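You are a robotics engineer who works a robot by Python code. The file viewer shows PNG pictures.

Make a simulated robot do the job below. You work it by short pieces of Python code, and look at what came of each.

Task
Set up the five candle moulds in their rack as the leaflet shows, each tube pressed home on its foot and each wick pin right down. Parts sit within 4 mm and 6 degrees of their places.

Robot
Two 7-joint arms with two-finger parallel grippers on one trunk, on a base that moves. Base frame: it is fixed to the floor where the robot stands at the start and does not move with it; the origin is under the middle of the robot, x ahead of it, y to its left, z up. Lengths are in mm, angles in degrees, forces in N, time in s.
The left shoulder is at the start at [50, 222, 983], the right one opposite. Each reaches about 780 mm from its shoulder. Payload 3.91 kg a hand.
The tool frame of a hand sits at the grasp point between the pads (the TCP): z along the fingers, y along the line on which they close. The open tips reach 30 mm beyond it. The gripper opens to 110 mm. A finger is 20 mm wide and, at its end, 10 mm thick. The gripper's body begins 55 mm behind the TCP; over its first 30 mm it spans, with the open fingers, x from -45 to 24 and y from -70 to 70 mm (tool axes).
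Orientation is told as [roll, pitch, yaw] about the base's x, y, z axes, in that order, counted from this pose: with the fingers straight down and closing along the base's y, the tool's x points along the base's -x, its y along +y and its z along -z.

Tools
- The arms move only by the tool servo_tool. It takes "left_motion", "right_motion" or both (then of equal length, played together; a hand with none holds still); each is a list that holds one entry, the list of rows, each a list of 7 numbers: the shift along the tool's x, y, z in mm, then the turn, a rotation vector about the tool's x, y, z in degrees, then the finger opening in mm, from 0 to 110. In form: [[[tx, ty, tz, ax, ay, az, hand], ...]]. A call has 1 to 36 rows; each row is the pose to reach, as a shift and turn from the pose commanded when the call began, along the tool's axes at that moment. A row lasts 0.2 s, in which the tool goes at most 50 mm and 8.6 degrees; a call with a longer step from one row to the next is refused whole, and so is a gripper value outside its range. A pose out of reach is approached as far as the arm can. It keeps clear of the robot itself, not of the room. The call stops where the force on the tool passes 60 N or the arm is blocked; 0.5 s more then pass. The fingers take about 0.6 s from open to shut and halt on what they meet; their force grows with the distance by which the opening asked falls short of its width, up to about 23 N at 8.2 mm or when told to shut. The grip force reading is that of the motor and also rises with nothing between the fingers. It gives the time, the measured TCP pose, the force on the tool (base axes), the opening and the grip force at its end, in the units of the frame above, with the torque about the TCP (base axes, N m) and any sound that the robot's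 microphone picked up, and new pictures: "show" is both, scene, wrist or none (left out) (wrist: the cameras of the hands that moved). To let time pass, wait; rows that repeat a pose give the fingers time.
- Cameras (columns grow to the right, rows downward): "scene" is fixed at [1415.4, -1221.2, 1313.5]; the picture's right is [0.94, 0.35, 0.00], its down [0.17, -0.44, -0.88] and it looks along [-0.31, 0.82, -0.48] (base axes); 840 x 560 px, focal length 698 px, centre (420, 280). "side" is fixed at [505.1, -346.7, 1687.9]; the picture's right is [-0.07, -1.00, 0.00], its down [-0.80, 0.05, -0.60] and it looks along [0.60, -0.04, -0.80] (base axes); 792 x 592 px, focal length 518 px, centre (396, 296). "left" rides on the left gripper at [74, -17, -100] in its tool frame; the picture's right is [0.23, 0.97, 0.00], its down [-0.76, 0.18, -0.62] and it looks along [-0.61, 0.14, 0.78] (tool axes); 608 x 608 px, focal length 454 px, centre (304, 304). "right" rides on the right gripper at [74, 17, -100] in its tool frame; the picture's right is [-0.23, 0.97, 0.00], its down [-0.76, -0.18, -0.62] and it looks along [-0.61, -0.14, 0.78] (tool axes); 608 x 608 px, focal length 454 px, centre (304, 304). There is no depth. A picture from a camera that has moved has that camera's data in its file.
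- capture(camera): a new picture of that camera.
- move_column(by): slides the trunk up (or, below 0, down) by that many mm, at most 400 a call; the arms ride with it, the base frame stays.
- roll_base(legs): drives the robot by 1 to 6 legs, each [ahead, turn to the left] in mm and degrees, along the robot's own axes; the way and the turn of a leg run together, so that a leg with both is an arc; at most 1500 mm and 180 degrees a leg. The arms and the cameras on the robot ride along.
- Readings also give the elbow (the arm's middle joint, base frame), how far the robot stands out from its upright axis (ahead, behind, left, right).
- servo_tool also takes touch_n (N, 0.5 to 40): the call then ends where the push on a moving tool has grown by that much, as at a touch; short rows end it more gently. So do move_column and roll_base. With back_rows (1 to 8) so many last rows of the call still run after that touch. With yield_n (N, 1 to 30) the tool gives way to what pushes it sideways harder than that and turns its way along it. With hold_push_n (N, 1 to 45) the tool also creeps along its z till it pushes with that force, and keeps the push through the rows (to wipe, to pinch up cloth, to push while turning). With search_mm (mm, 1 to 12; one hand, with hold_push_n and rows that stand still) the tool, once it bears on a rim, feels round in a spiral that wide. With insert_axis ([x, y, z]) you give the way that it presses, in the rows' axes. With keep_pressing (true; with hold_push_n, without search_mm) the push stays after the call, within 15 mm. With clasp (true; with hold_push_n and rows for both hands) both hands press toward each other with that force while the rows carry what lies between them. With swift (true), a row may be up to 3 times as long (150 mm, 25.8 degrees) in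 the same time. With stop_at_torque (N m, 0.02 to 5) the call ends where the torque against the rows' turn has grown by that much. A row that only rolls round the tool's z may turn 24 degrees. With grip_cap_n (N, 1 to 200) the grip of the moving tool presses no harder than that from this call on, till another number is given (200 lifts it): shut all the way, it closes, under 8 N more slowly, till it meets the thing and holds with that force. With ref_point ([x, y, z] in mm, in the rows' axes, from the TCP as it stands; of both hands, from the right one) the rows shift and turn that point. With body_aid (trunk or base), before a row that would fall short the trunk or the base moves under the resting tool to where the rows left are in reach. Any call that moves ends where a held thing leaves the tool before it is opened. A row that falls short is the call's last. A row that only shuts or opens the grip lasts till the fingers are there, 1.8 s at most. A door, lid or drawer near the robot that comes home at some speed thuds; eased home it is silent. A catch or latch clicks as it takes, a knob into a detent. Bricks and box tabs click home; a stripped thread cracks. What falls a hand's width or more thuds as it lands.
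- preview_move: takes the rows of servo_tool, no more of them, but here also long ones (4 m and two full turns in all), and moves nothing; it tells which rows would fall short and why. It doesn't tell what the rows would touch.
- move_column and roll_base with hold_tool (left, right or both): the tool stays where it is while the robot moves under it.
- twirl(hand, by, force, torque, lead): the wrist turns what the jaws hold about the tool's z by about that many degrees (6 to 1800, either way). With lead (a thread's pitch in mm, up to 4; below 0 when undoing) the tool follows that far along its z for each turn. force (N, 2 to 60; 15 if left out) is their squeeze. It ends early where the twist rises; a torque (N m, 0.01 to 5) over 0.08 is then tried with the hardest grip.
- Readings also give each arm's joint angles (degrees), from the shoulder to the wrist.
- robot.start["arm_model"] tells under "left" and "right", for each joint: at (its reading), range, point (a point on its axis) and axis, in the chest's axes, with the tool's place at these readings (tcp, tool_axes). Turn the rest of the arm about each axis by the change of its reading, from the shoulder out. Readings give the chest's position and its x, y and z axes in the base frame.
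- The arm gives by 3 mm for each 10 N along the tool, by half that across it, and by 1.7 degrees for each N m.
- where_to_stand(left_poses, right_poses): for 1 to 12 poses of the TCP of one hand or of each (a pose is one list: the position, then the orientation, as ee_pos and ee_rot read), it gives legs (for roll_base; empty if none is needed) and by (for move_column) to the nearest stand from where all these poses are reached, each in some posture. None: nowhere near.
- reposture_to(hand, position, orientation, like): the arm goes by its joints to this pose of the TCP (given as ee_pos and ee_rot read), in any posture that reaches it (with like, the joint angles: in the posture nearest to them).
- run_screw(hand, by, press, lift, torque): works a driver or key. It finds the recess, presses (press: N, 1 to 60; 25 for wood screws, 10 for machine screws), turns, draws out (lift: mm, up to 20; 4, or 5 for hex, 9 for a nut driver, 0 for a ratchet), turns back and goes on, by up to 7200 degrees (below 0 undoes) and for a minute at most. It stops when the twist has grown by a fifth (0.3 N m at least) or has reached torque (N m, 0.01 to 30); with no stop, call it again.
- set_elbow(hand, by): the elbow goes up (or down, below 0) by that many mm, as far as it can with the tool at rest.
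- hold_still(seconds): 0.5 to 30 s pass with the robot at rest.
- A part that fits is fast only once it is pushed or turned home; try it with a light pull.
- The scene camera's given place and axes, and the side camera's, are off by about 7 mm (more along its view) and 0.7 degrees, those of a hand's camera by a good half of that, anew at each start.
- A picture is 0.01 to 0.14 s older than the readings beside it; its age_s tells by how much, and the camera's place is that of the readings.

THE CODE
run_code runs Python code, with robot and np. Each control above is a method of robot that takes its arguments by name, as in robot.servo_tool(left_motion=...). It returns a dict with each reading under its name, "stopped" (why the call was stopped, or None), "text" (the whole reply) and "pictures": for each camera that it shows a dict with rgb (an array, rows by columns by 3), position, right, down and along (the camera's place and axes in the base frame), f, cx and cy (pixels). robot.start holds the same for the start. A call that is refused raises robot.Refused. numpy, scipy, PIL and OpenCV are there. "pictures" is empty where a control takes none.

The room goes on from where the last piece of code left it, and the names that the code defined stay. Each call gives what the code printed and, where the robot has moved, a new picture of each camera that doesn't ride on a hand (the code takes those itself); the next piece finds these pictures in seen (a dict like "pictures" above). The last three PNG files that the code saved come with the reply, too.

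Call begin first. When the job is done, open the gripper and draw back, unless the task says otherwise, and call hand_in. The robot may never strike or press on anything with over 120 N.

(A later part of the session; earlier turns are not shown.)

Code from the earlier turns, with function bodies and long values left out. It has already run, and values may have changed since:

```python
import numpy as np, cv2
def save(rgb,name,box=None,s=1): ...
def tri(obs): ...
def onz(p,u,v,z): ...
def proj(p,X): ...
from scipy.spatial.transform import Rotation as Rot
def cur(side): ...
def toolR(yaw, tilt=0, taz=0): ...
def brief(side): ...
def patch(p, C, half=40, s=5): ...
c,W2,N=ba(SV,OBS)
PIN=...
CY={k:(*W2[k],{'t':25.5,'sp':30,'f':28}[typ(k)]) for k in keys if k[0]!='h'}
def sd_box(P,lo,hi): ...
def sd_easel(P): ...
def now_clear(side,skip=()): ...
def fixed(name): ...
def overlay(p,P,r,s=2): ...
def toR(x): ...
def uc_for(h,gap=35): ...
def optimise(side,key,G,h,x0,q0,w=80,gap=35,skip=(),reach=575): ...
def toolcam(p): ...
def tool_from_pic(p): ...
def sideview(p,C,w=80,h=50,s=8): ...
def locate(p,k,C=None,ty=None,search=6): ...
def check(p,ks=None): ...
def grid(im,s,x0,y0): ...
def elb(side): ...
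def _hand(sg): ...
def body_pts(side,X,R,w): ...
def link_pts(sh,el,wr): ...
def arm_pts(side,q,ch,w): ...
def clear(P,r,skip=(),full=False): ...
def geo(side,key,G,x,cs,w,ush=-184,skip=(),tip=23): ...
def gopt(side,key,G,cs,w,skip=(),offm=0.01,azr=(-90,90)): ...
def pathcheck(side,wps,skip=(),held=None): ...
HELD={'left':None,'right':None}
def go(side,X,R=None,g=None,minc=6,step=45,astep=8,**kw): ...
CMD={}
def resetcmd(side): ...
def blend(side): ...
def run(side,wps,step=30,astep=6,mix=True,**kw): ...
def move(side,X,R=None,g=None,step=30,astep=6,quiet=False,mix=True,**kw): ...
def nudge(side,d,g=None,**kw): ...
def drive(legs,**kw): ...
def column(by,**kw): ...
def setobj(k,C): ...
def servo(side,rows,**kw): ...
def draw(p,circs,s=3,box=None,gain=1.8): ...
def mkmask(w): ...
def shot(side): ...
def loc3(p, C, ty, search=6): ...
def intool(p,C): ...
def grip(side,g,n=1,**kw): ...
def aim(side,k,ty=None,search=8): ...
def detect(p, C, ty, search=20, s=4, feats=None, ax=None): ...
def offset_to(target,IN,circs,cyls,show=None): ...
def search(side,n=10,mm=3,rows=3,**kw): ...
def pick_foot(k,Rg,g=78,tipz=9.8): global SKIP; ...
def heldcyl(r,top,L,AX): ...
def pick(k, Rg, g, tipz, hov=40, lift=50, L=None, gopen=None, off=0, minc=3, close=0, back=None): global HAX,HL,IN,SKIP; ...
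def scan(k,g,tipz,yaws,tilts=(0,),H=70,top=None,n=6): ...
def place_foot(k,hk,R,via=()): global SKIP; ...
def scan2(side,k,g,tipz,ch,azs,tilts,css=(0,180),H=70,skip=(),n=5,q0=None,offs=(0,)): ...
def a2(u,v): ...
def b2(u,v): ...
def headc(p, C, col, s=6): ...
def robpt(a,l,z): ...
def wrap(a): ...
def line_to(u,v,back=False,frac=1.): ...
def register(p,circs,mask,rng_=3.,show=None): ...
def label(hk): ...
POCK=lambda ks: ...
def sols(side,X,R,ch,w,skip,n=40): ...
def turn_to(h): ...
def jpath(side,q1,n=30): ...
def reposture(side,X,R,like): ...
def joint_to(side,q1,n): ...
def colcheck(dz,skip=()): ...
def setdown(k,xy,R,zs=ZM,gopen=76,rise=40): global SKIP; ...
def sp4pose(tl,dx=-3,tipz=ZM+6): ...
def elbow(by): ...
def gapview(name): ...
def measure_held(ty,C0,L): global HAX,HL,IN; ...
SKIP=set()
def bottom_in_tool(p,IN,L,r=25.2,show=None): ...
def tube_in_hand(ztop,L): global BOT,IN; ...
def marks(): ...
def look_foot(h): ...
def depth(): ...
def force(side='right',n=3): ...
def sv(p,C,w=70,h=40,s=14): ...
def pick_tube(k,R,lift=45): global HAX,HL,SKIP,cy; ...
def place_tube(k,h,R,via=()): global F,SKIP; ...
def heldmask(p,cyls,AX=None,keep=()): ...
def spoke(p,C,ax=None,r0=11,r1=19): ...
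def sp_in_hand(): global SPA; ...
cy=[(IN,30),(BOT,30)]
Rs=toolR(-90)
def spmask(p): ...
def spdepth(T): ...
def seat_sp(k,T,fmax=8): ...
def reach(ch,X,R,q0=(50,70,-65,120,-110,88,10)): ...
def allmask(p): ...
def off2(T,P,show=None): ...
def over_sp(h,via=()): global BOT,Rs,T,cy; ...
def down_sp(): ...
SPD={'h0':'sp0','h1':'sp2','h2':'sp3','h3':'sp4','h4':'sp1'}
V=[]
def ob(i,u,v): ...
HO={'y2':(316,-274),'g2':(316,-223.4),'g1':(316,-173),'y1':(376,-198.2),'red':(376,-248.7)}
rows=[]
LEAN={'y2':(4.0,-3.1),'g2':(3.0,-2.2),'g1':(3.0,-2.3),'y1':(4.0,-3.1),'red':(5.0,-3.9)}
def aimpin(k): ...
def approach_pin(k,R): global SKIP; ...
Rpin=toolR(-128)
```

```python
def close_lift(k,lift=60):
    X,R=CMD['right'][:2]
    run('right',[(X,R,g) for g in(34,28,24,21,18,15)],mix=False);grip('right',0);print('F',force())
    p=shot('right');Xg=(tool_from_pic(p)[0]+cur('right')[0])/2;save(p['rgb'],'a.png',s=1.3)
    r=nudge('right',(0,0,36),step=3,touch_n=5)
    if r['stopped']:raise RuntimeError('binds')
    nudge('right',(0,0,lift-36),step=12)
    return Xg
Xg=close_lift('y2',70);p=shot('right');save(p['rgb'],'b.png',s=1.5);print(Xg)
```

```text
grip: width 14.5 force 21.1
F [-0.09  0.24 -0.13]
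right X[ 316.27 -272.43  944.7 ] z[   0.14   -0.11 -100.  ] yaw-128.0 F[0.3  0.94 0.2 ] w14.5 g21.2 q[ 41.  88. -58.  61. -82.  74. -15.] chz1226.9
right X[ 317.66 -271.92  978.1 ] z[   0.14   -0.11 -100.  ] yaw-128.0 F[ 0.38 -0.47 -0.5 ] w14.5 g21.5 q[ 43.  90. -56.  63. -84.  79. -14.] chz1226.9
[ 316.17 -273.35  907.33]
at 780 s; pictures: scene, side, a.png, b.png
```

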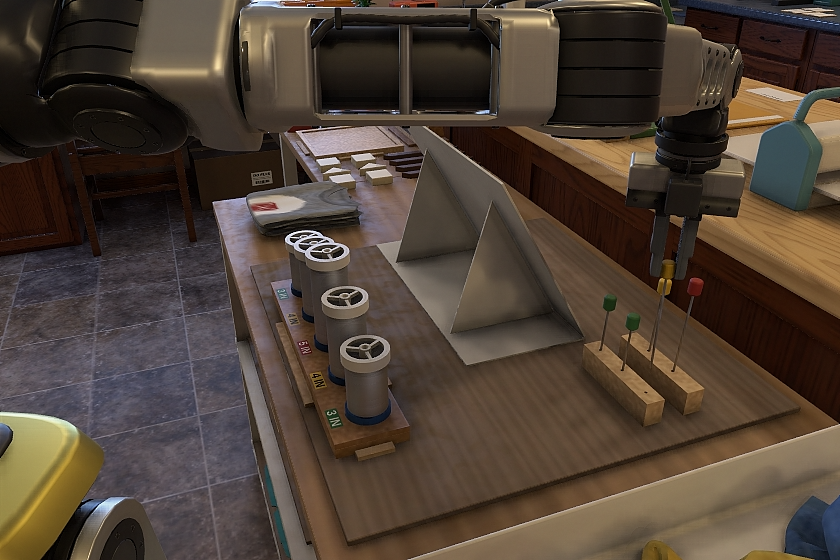

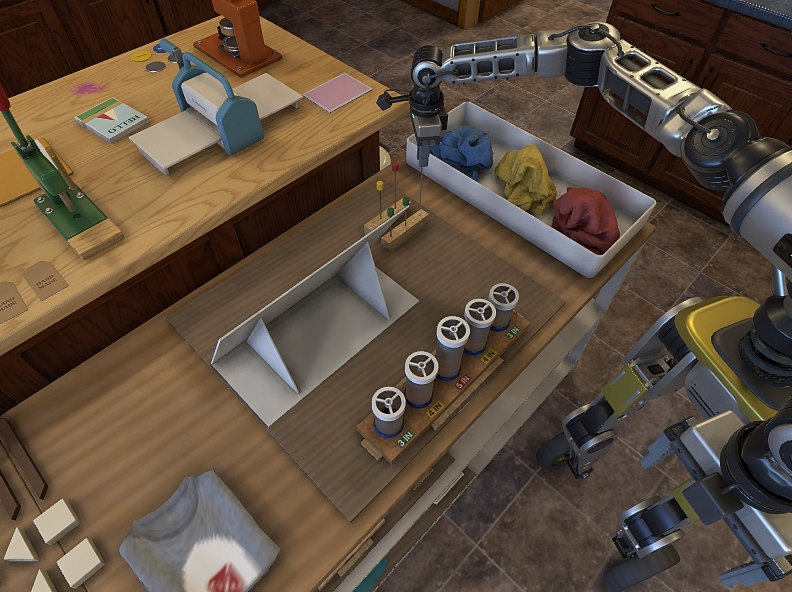

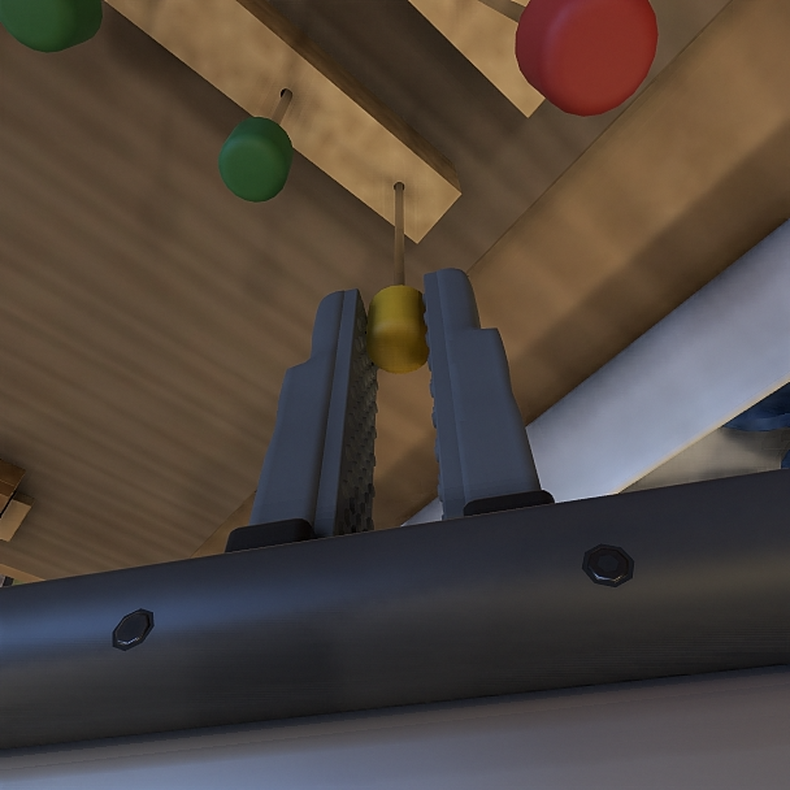

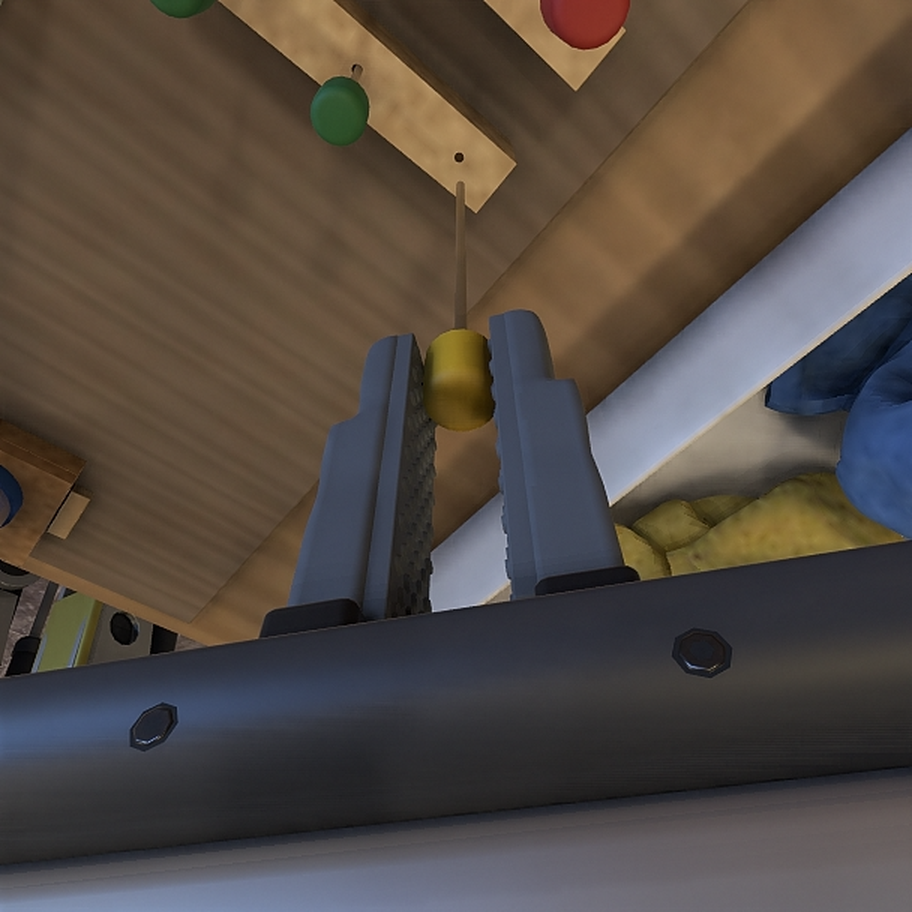

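```python
del CY['y2'];SKIP=set();HAX=np.array([0,0,1.])
HELD['right']=heldcyl(3,np.array([0,0,30.]),130,HAX)
go('right',np.array([170,-250,980.]),toolR(-100))
p=shot('right');S_=fixed('scene');D_=fixed('side');Xp,Rp=tool_from_pic(p)
def crop(q,P,h,s):
    uv=proj(q,P);x0,y0=int(uv[0])-h,int(uv[1])-h
    o=cv2.resize(np.clip(np.asarray(q['rgb'])[y0:y0+2*h,x0:x0+2*h]*1.7,0,255).astype(np.uint8),None,fx=s,fy=s,interpolation=cv2.INTER_CUBIC);print('origin',x0,y0,'scale',s);return o
Pt=Xp+Rp@[0,0,150]
save(np.hstack([crop(q,Pt,25,10) for q in(p,S_,D_)]),'a.png');save(crop(S_,Xp+Rp@[0,0,80],70,6),'b.png')
print([proj(q,Pt) for q in(p,S_,D_)],headc(p,Xp+Rp@[0,0,23],'y'),proj(p,Xp+Rp@[0,0,23]))
```

```text
right X[ 169.86 -249.33  979.7 ] z[   0.23    0.31 -100.  ] yaw-99.7 F[ 0.47  0.38 -0.2 ] w14.5 g20.9 q[ 41. 108. -65. 107. -83.  65. -13.] chz1227.4
origin 281 101 scale 10
origin 510 351 scale 10
origin 435 212 scale 10
origin 469 256 scale 6
[array([306.52, 126.75]), array([535.52, 376.85]), array([460.09, 237.7 ])] (array([306.  , 254.29]), np.float64(219.60221027365253)) [309.44 254.02]
at 781 s; pictures: scene, side, a.png, b.png
```

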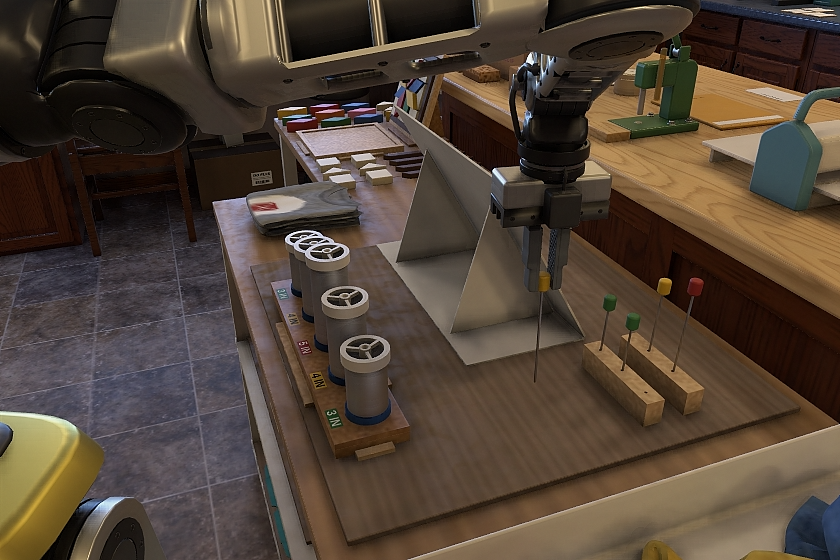

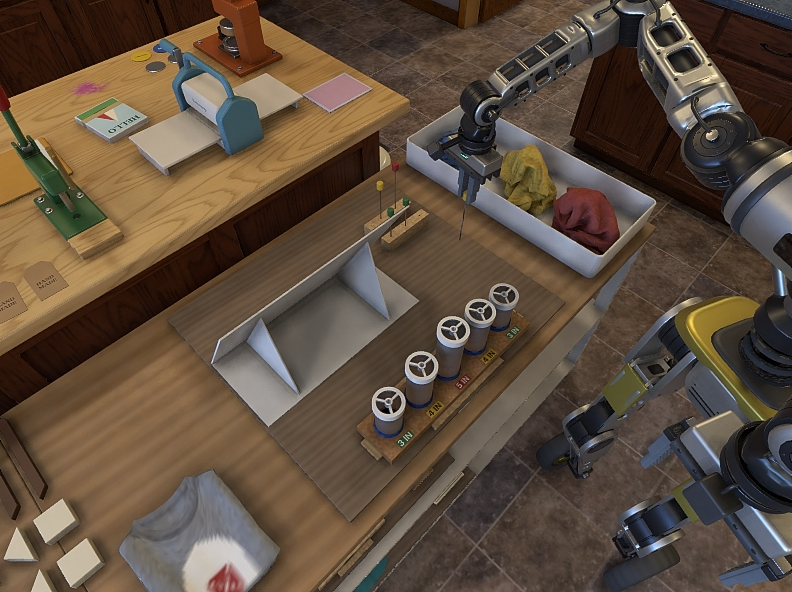

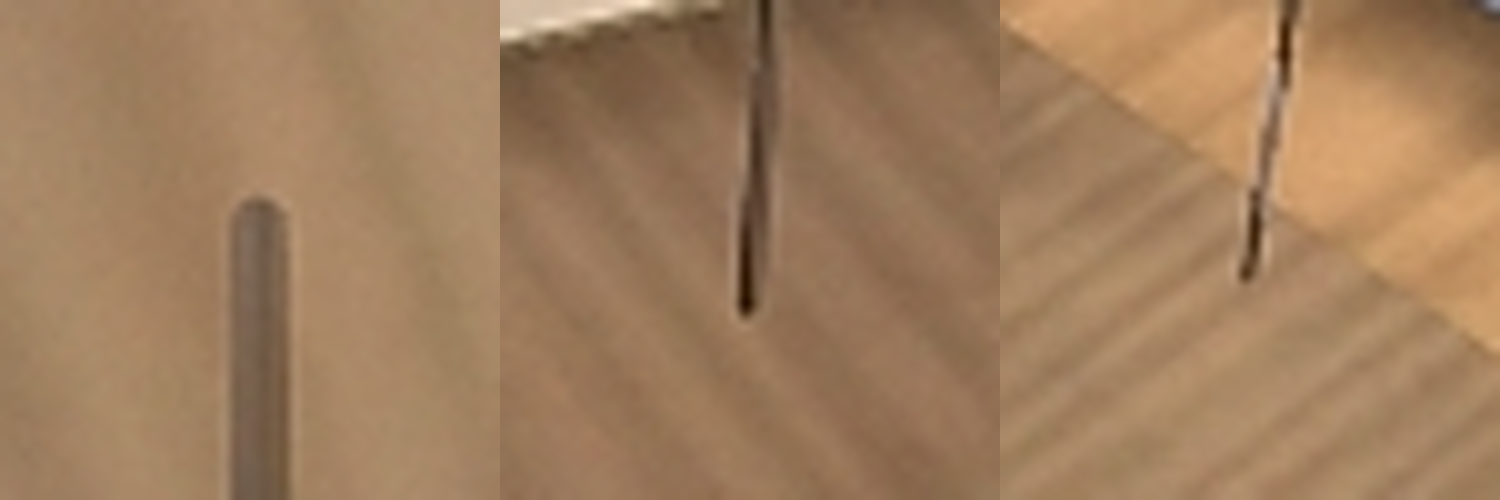

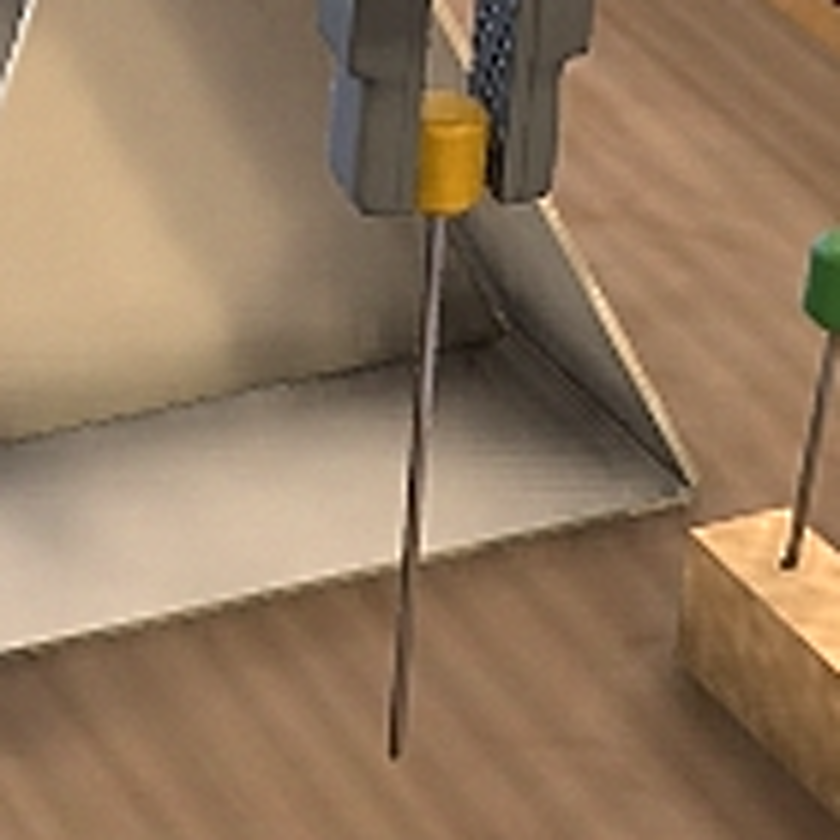

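```python
t3,res=tri([(p,307.0,123.3),(S_,534.7,382.0),(D_,459.7,239.7)]);print(t3,res,Rp.T@(t3-Xp))
h3,res=tri([(p,306.0,254.3),(S_,543.3,281.7)]);print(h3,res,Rp.T@(h3-Xp))
tc=toolcam(p)
for z in(154,156,158,160):print(z,onz(tc,307,123.3,z))
for z in(21,23):print(z,onz(tc,306,254.3,z))
print(t3-h3)
```

```text
[ 171.55 -250.51  823.78] [0.3, 0.6, 0.4] [ -0.22   0.07 157.12]
[ 170.25 -250.36  957.79] [0.3, 0.3] [-0.03 -0.78 23.11]
154 [  0.52   0.43 154.  ]
156 [ -0.07   0.31 156.  ]
158 [ -0.67   0.2  158.  ]
160 [ -1.27   0.08 160.  ]
21 [ 1.4  -0.81 21.  ]
23 [ 0.16 -1.08 23.  ]
[   1.3    -0.15 -134.01]
at 781 s; pictures: none, as the robot has not moved
```

```python
TIP=np.array([-0.3,0.25,156.8]);HEAD=np.array([0.1,-0.5,23.])
def pinmask(p):
    global cy
    cy=[(HEAD+[0,0,-11],9),(HEAD+[0,0,11],9)];return allmask(p)
def onaxis(Xp,Rp,z):
    a=Xp+Rp@HEAD;b=Xp+Rp@TIP;return a+(b-a)*(z-a[2])/(b[2]-a[2])
def hub_err(h,show=None):
    # where the hub is from the pin's axis, and from its place on the map (by the labels)
    p=shot('right');Xp,Rp=tool_from_pic(p);S=W2[SPD[h]];d=detect(p,S,'sp',search=4);o=register(p,marks(),pinmask(p))
    dz=0 if o is None else o[0][2];c=p['position'];z=S[2]+dz
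    ok=d is not None and d[2]>.4
    C=c+(d[0]-c)*(z-c[2])/(S[2]-c[2]) if ok else S+o[0]
    A=onaxis(Xp,Rp,z+1.5);tipz=(Xp+Rp@TIP)[2]-dz-1.3-(S[2]+1.5)
    e=(C-A)[:2];em=None if o is None else (S+o[0]-A)[:2]
    print('  hub from axis',e,'map from axis',em,'q',None if d is None else round(d[2],2),'tip over hub %.1f'%tipz)
    if show:save(np.hstack([crop(p,C,75,5),cv2.resize(np.clip(np.asarray(p['rgb'])*1.5,0,255).astype(np.uint8),(750,750))]),show)
    return e,em,tipz
def over_pin(h,via=()):
    global Rs
    ax=TIP-HEAD;ax/=np.linalg.norm(ax);R0=toolR(-90);w=np.cross(R0@ax,[0,0,-1.]);Rs=Rot.from_rotvec(w).as_matrix()@R0
    X=W2[SPD[h]]+[0,0,2.8]-Rs@TIP
    for w in via:go('right',np.array(w,float),Rs,minc=10)
    go('right',X+[0,0,25],Rs,minc=8);go('right',X+[0,0,12],Rs,step=8,mix=False)
    e,em,tz=hub_err(h);nudge('right',(e[0],e[1],5-tz),step=4,quiet=True)
    e,em,tz=hub_err(h);nudge('right',(e[0]*.8,e[1]*.8,2.5-tz),step=4,quiet=True)
    return hub_err(h,'a.png')
go('right',np.array([120,-200,1075.]),toolR(-90))
over_pin('h3',via=[(50,-110,1080)]);print(brief('right'))
```

```text
right X[ 116.85 -199.53 1075.1 ] z[   0.    0. -100.] yaw-89.9 F[-0.73  0.38 -0.5 ] w14.5 g21.0 q[ 45. 106. -46. 116. -80.  85.  -9.] chz1227.4
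right X[  51.05 -107.53 1079.7 ] z[   0.17   -0.17 -100.  ] yaw-90.1 F[-0.78  0.02 -0.9 ] w14.5 g20.9 q[ 48.  77. -34. 118. -91. 107.  13.] chz1227.4
right X[  -9.21  -84.54 1073.4 ] z[  -0.35    0.7  -100.  ] yaw-90.1 F[ 0.11 -0.63  0.4 ] w14.5 g20.6 q[ 59.  69. -46. 124. -91. 108.  27.] chz1223.3
right X[  -9.06  -86.8  1058.1 ] z[  -0.52    0.35 -100.  ] yaw-90.2 F[-0.12 -0.29  0.1 ] w14.5 g20.4 q[ 56.  70. -46. 125. -92. 105.  26.] chz1223.4
  hub from axis [-0.75  0.5 ] map from axis [-0.55  1.18] q 0.87 tip over hub 11.4
  hub from axis [ 0.6  -0.19] map from axis [0.93 0.48] q 0.9 tip over hub 4.9
  hub from axis [-0.18  0.4 ] map from axis [0.29 1.06] q 0.86 tip over hub 1.9
origin 231 44 scale 5
right X[ -10.07  -85.51 1051.  ] z[ -0.87   0.53 -99.99] yaw-90.1 F[ 0.99  0.06 -0.7 ] w14.5 g20.8 q[ 55.  70. -47. 125. -93. 104.  26.] chz1223.4
at 786 s; pictures: scene, side, a.png
```

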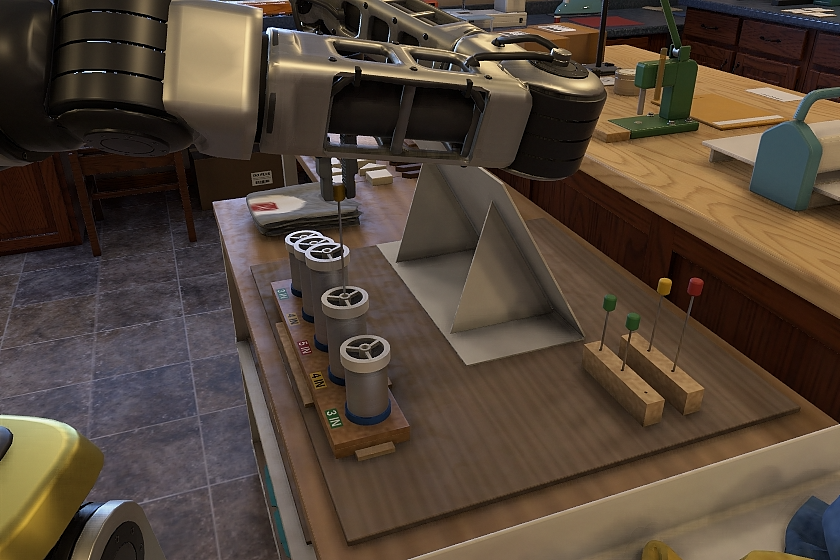

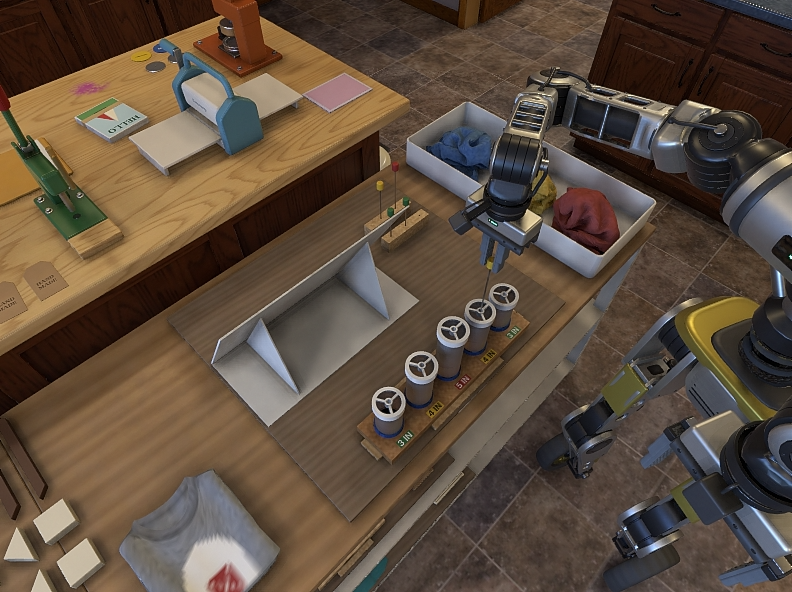

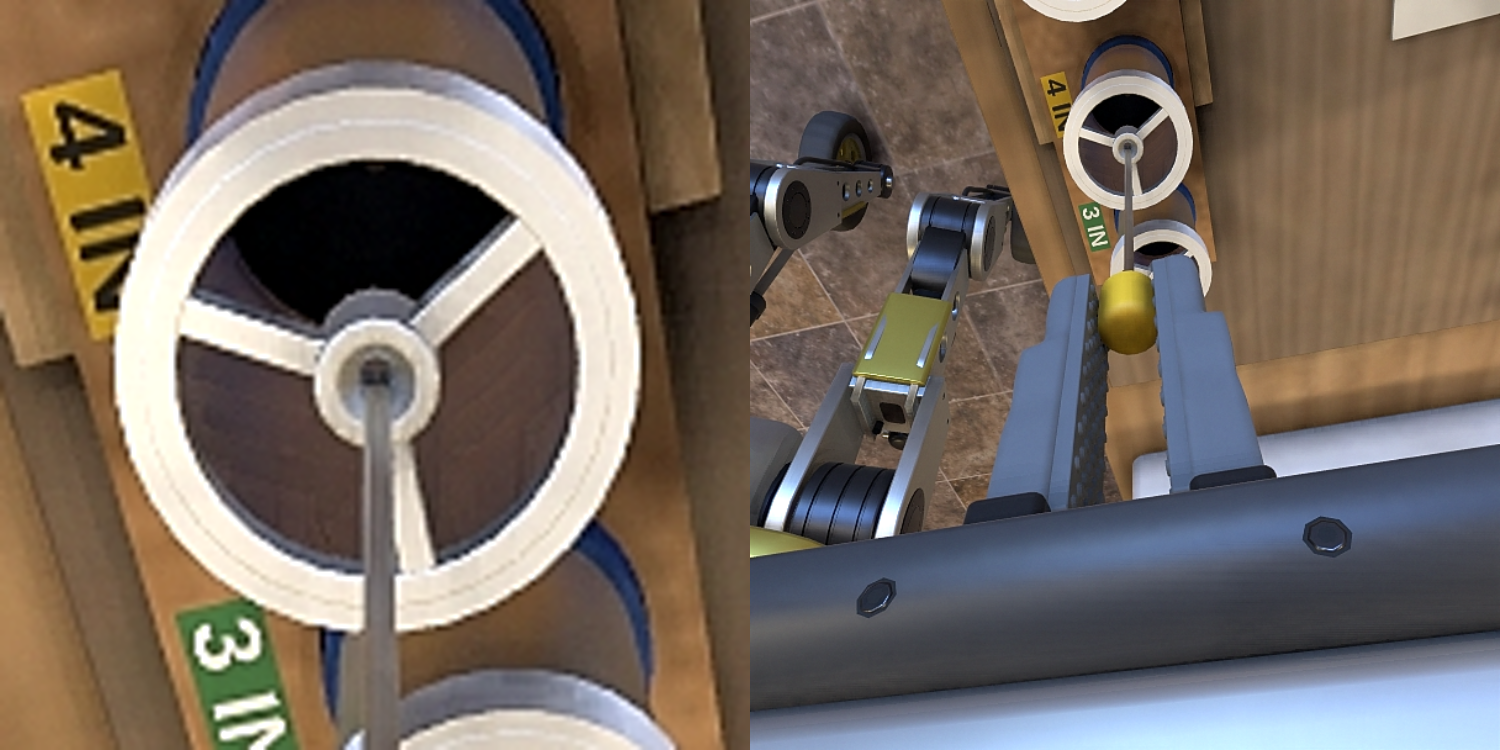

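```python
def feed(h,stops,e0):
    # e0: the hub's own offset from its place on the map
    e,em,tz=hub_err(h)
    for s in stops:
        c=np.clip((em+e0)*.7,-1.2,1.2) if em is not None else np.clip(e*.7,-1,1)
        if np.hypot(*c)<.3:c*=0
        r=nudge('right',(c[0],c[1],-s-tz),step=1.5 if s<20 or s>stops[-1]-1 else 3,touch_n=3,quiet=True)
        e,em,tz=hub_err(h,'a.png' if r['stopped'] or s==stops[-1] else None)
        if r['stopped']:print('touch at',tz,brief('right'));break
    return tz
tz=feed('h3',(15,40,65,90),np.array([-.4,-.65]));print(brief('right'))
```

```text
hub from axis [-0.18  0.4 ] map from axis [0.29 1.06] q 0.85 tip over hub 1.9
  hub from axis [-0.05  0.47] map from axis [0.04 1.29] q 0.86 tip over hub -15.1
  hub from axis [-0.29  0.34] map from axis [-0.63  0.94] q 0.88 tip over hub -38.7
  hub from axis [-0.3   0.22] map from axis [-0.37  0.84] q 0.75 tip over hub -65.3
  hub from axis [0.3 0.5] map from axis [1.33 0.11] q 0.62 tip over hub -91.2
origin 232 116 scale 5
right X[-11.46 -84.68 956.8 ] z[  -0.52    0.35 -100.  ] yaw-90.1 F[ 0.75 -0.66 -0.1 ] w14.5 g21.0 q[  44.   70.  -54.  123. -106.   91.   24.] chz1223.4
at 797 s; pictures: scene, side, a.png
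```

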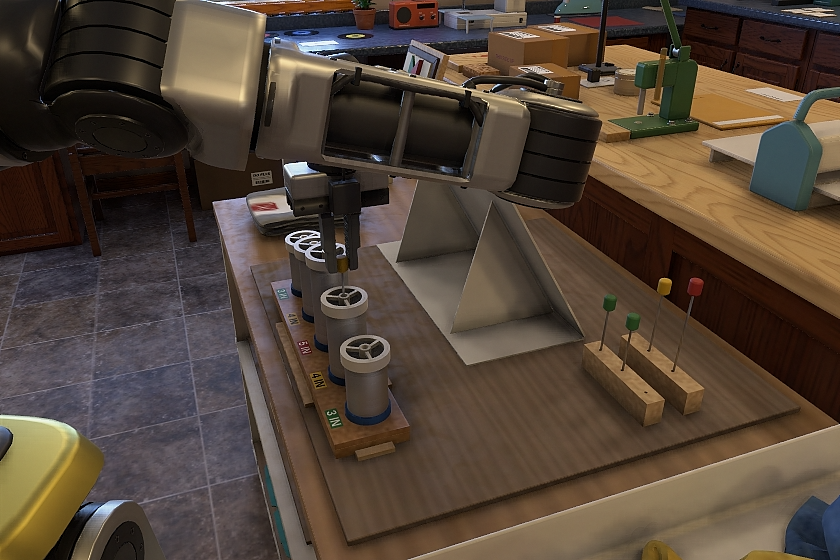

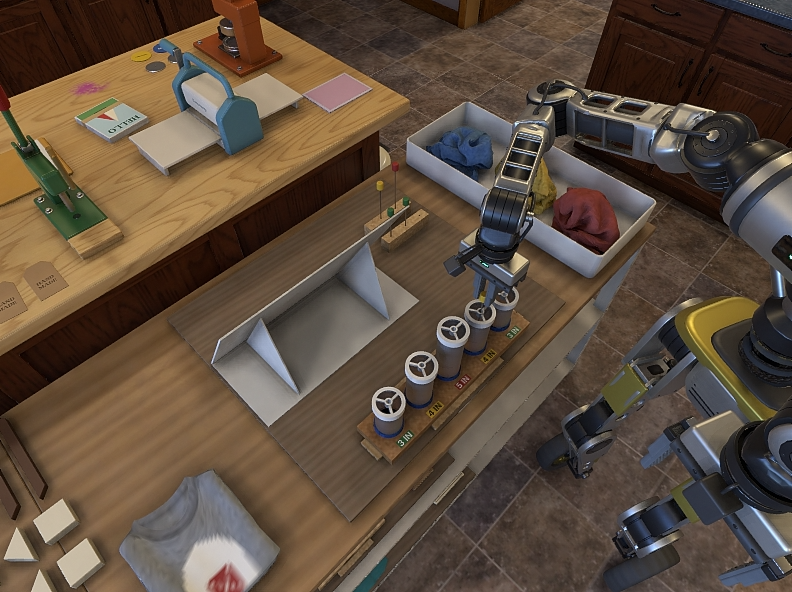

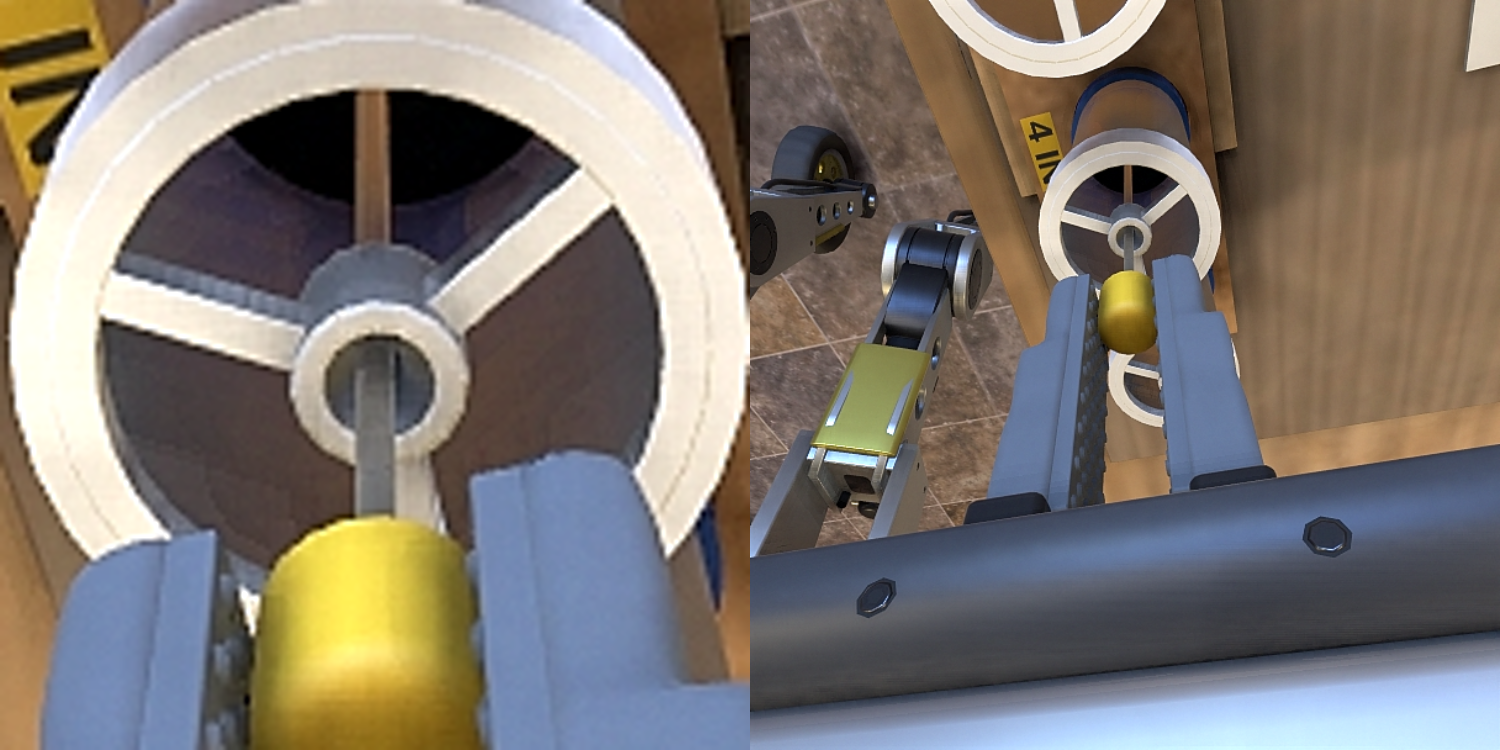

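```python
tz=feed('h3',(102,115,128),np.array([-.4,-.65]));print(force());S_=fixed('scene');save(crop(S_,W2['sp4']+[0,0,10],40,10),'b.png')
```

```text
hub from axis [0.3 0.5] map from axis [1.33 0.11] q 0.62 tip over hub -91.2
  hub from axis [-0.31  0.33] map from axis [0.66 0.16] q 0.57 tip over hub -101.0
  hub from axis [-0.31  1.03] map from axis [-0.33  1.25] q 0.52 tip over hub -115.6
  !! stopped in row 7 (right hand): the force on the tool changed by as much as was asked; the commanded pose now l {}
  hub from axis [0.41 0.43] map from axis [0.17 1.18] q 0.53 tip over hub -122.3
origin 233 155 scale 5
touch at -122.26348033664976 right X[-11.71 -86.47 925.  ] z[  -0.52    0.52 -100.  ] yaw-90.0 F[0.04 0.5  0.3 ] w14.5 g21.1 q[  40.   69.  -56.  121. -110.   87.   23.] chz1223.3
[ 0.37 -0.07  0.16]
origin 304 250 scale 10
at 802 s; pictures: scene, side, a.png, b.png
```

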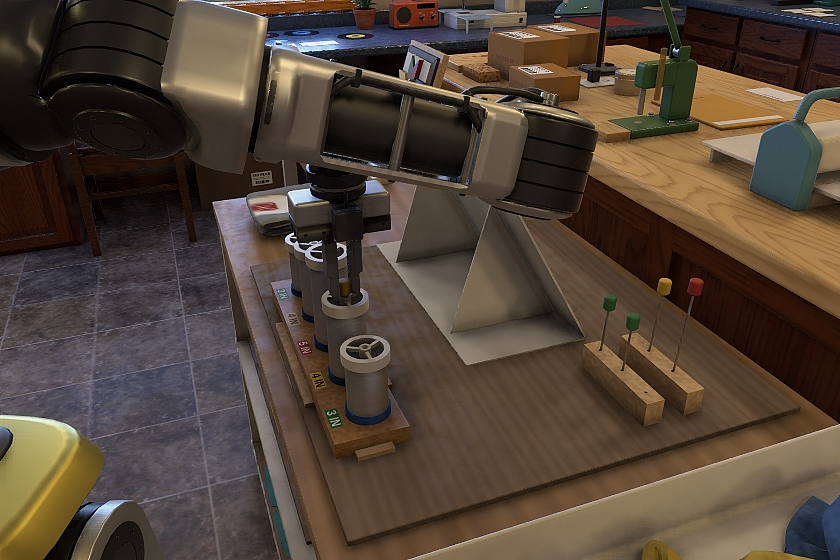

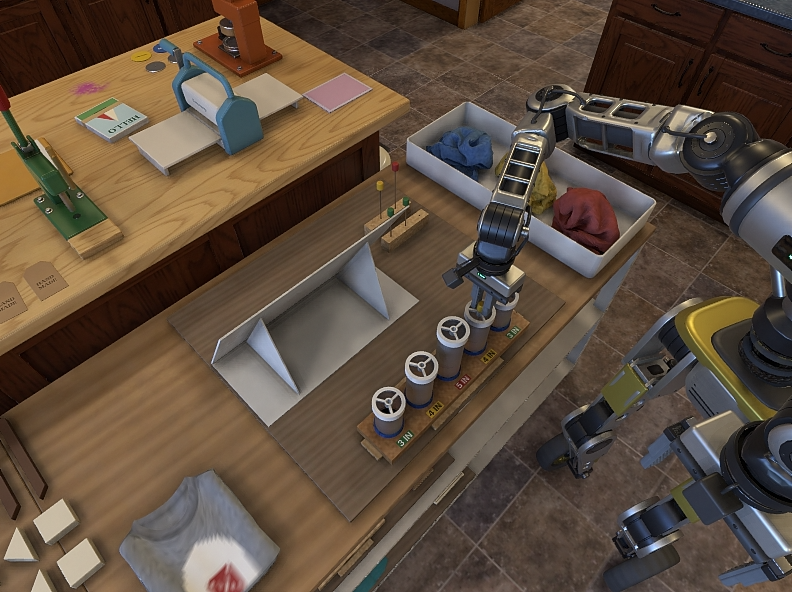

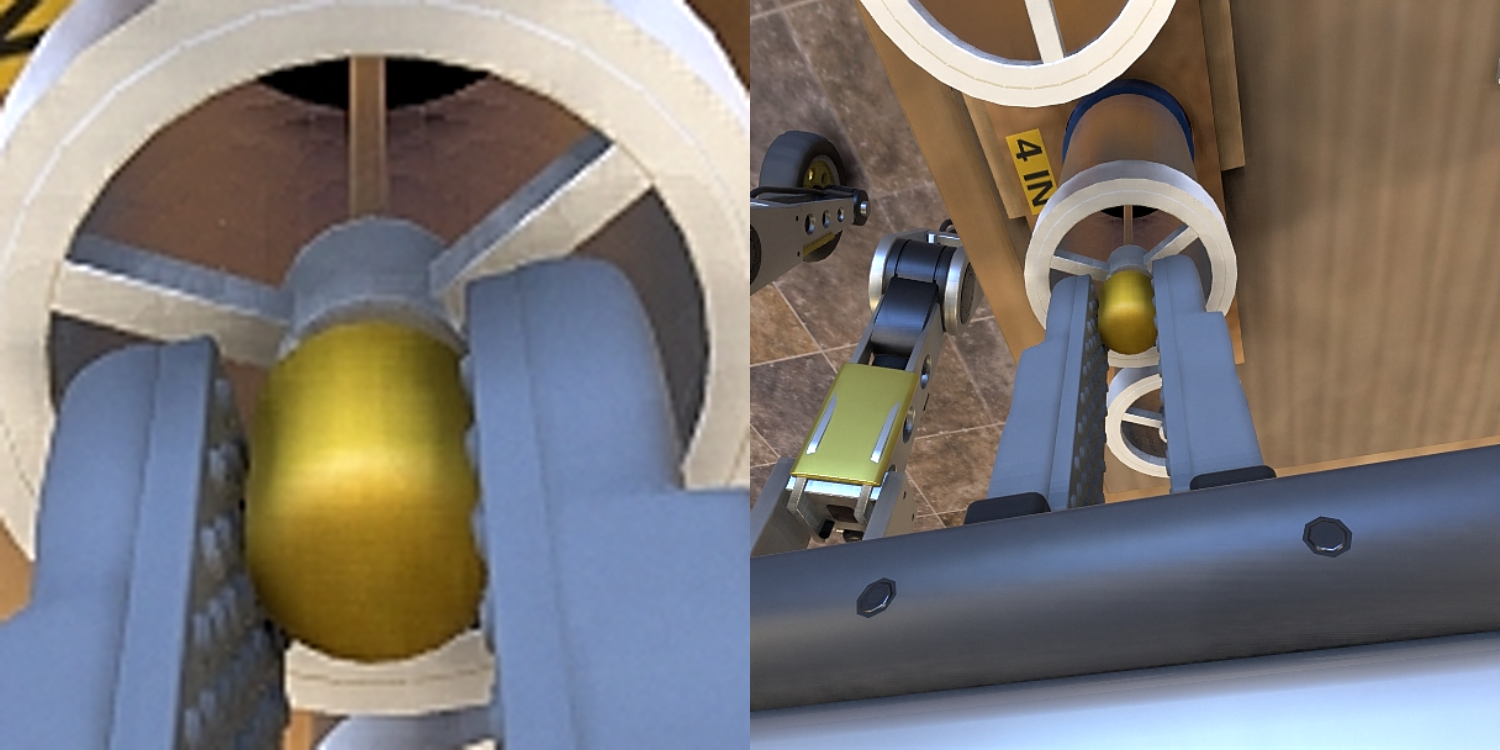

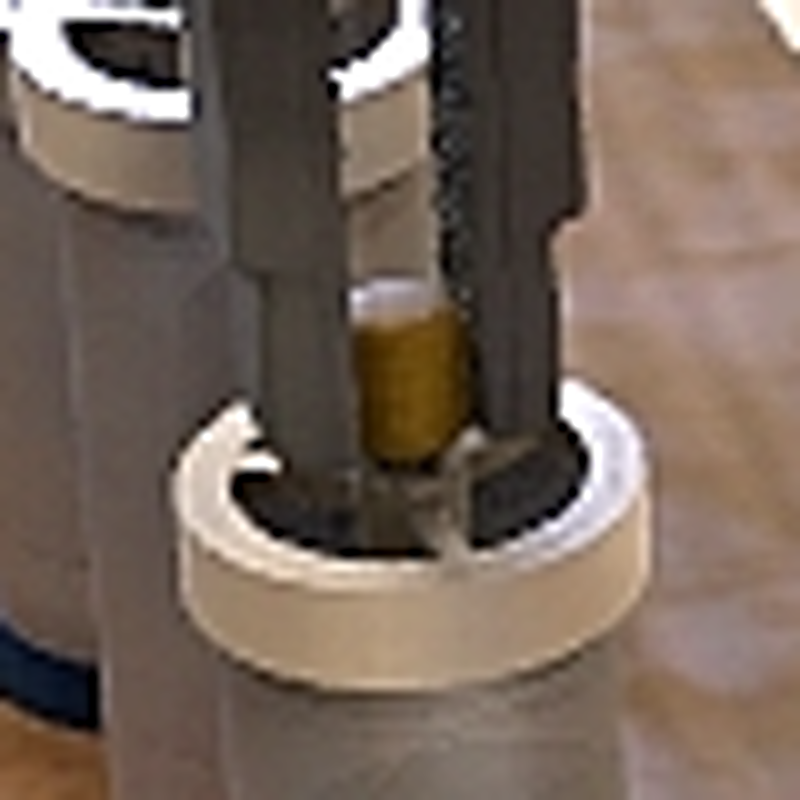

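```python
for i in range(5):
    r=nudge('right',(0,0,-1.3),quiet=True);f=force();e,em,tz=hub_err('h3','a.png' if i>1 else None);print('F',f,r.get('heard',''))
    if f[2]>9:break
NP=i+1
```

```text
hub from axis [0.31 0.4 ] map from axis [0.08 1.13] q 0.53 tip over hub -122.3
F [-0.01 -0.28  2.01] 
  hub from axis [0.35 0.38] map from axis [0.13 1.06] q 0.51 tip over hub -122.3
F [ 0.14 -0.25  5.24] 
  hub from axis [0.38 0.12] map from axis [0.17 0.77] q 0.53 tip over hub -122.3
origin 233 156 scale 5
F [-0.13 -0.75  9.45]
at 805 s; pictures: scene, side, a.png
```

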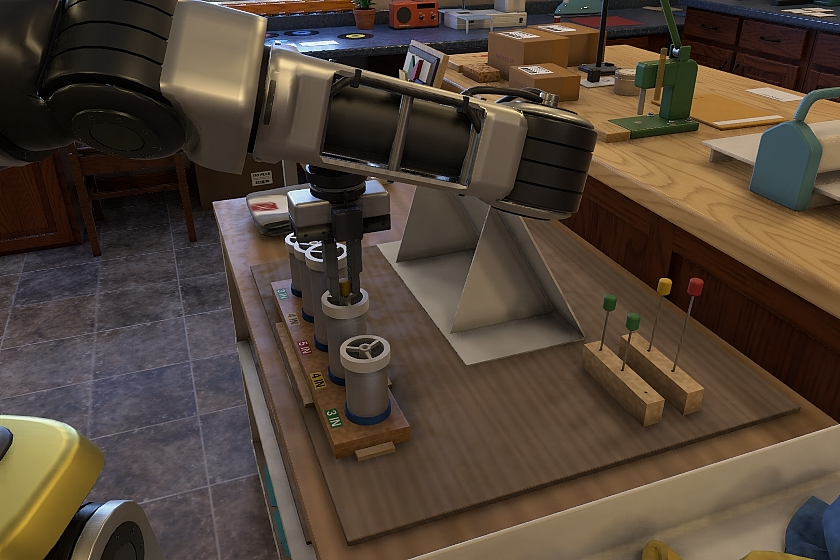

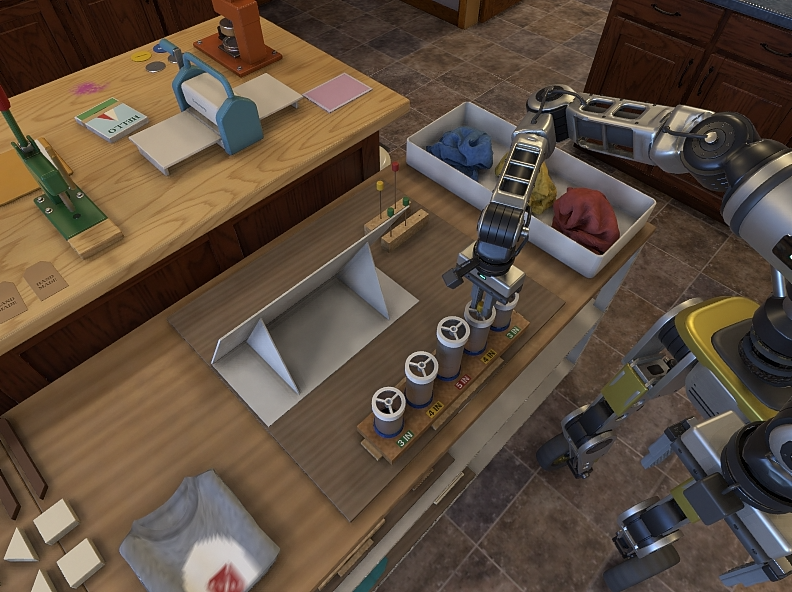

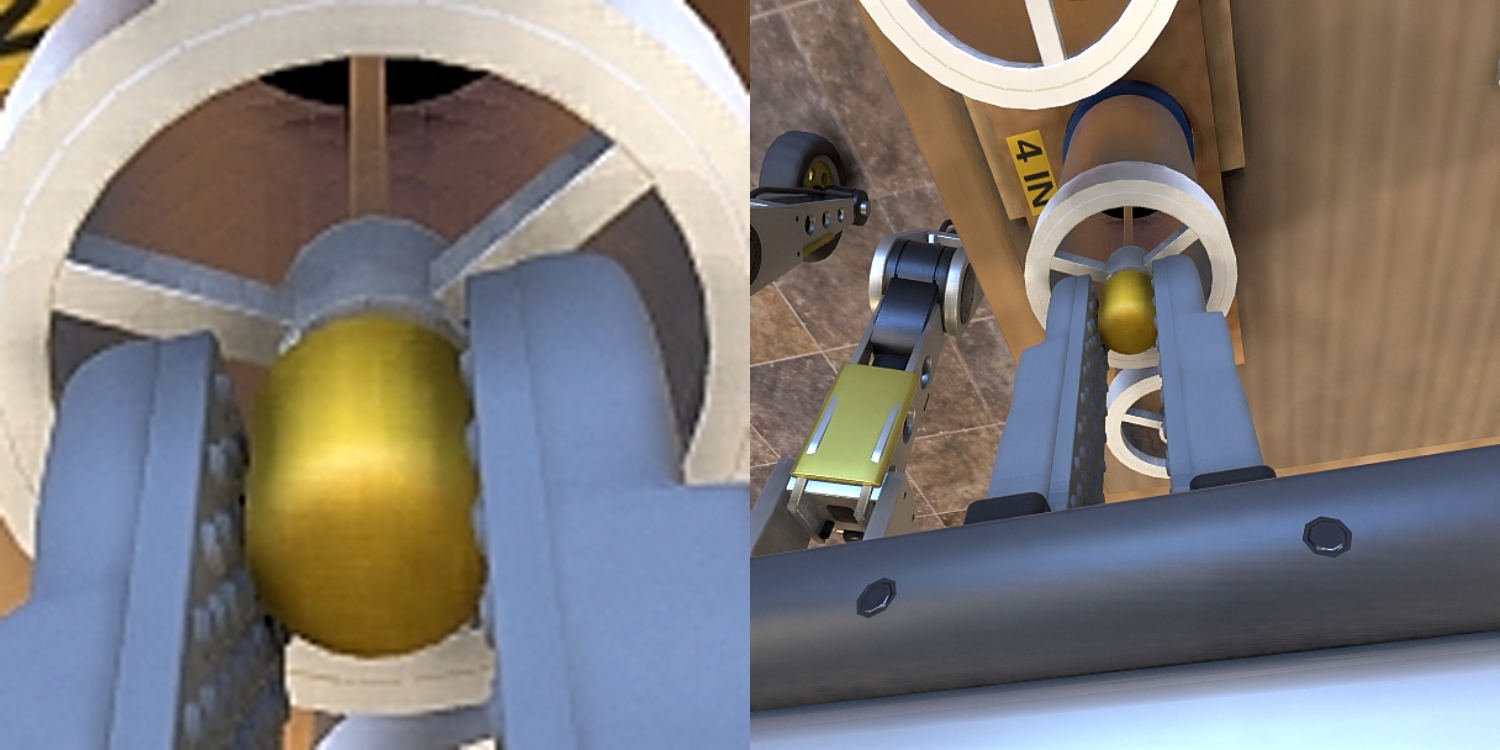

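```python
def let_go(k,h,n):
    nudge('right',(0,0,1.3*n-.5),quiet=True);X,R=CMD['right'][:2]
    run('right',[(X,R,g) for g in(18,24,34)],mix=False);grip('right',42);HELD['right']=None
    nudge('right',(0,0,45),step=8);PIN[k]=W2[SPD[h]]+[0,0,13.5];CY[k]=(*PIN[k][:2],PIN[k][2]+11,8.5)
    p=shot('right');d=detect(p,W2[SPD[h]],'sp',search=4);print(d,spoke(p,d[0],r0=15,r1=20));save(p['rgb'],'a.png',s=1.3)
let_go('y2','h3',NP)
go('right',np.array([60,-130,1010.]),toolR(-100))
S_=fixed('scene');save(crop(S_,W2['sp4']+[0,0,10],40,10),'b.png')
```

```text
grip: width 41.7 force 0.0
right X[-11.56 -85.39 969.3 ] z[  -0.52    0.52 -100.  ] yaw-90.0 F[ 0.96 -0.58  0.2 ] w41.7 g0.0 q[  45.   70.  -52.  123. -104.   93.   24.] chz1223.3
(array([-10.96, -86.87, 888.3 ]), array([22.57, 29.42]), np.float64(0.8819444444444444)) (30.23954901125545, array([30.4, 28.9, 31.4]))
right X[  60.44 -128.48 1012.4 ] z[  -0.23   -0.32 -100.  ] yaw-99.6 F[-0.33 -0.38  0.  ] w41.7 g0.0 q[ 44.  86. -47. 120. -94.  89.  18.] chz1223.3
origin 304 250 scale 10
at 810 s; pictures: scene, side, a.png, b.png
```

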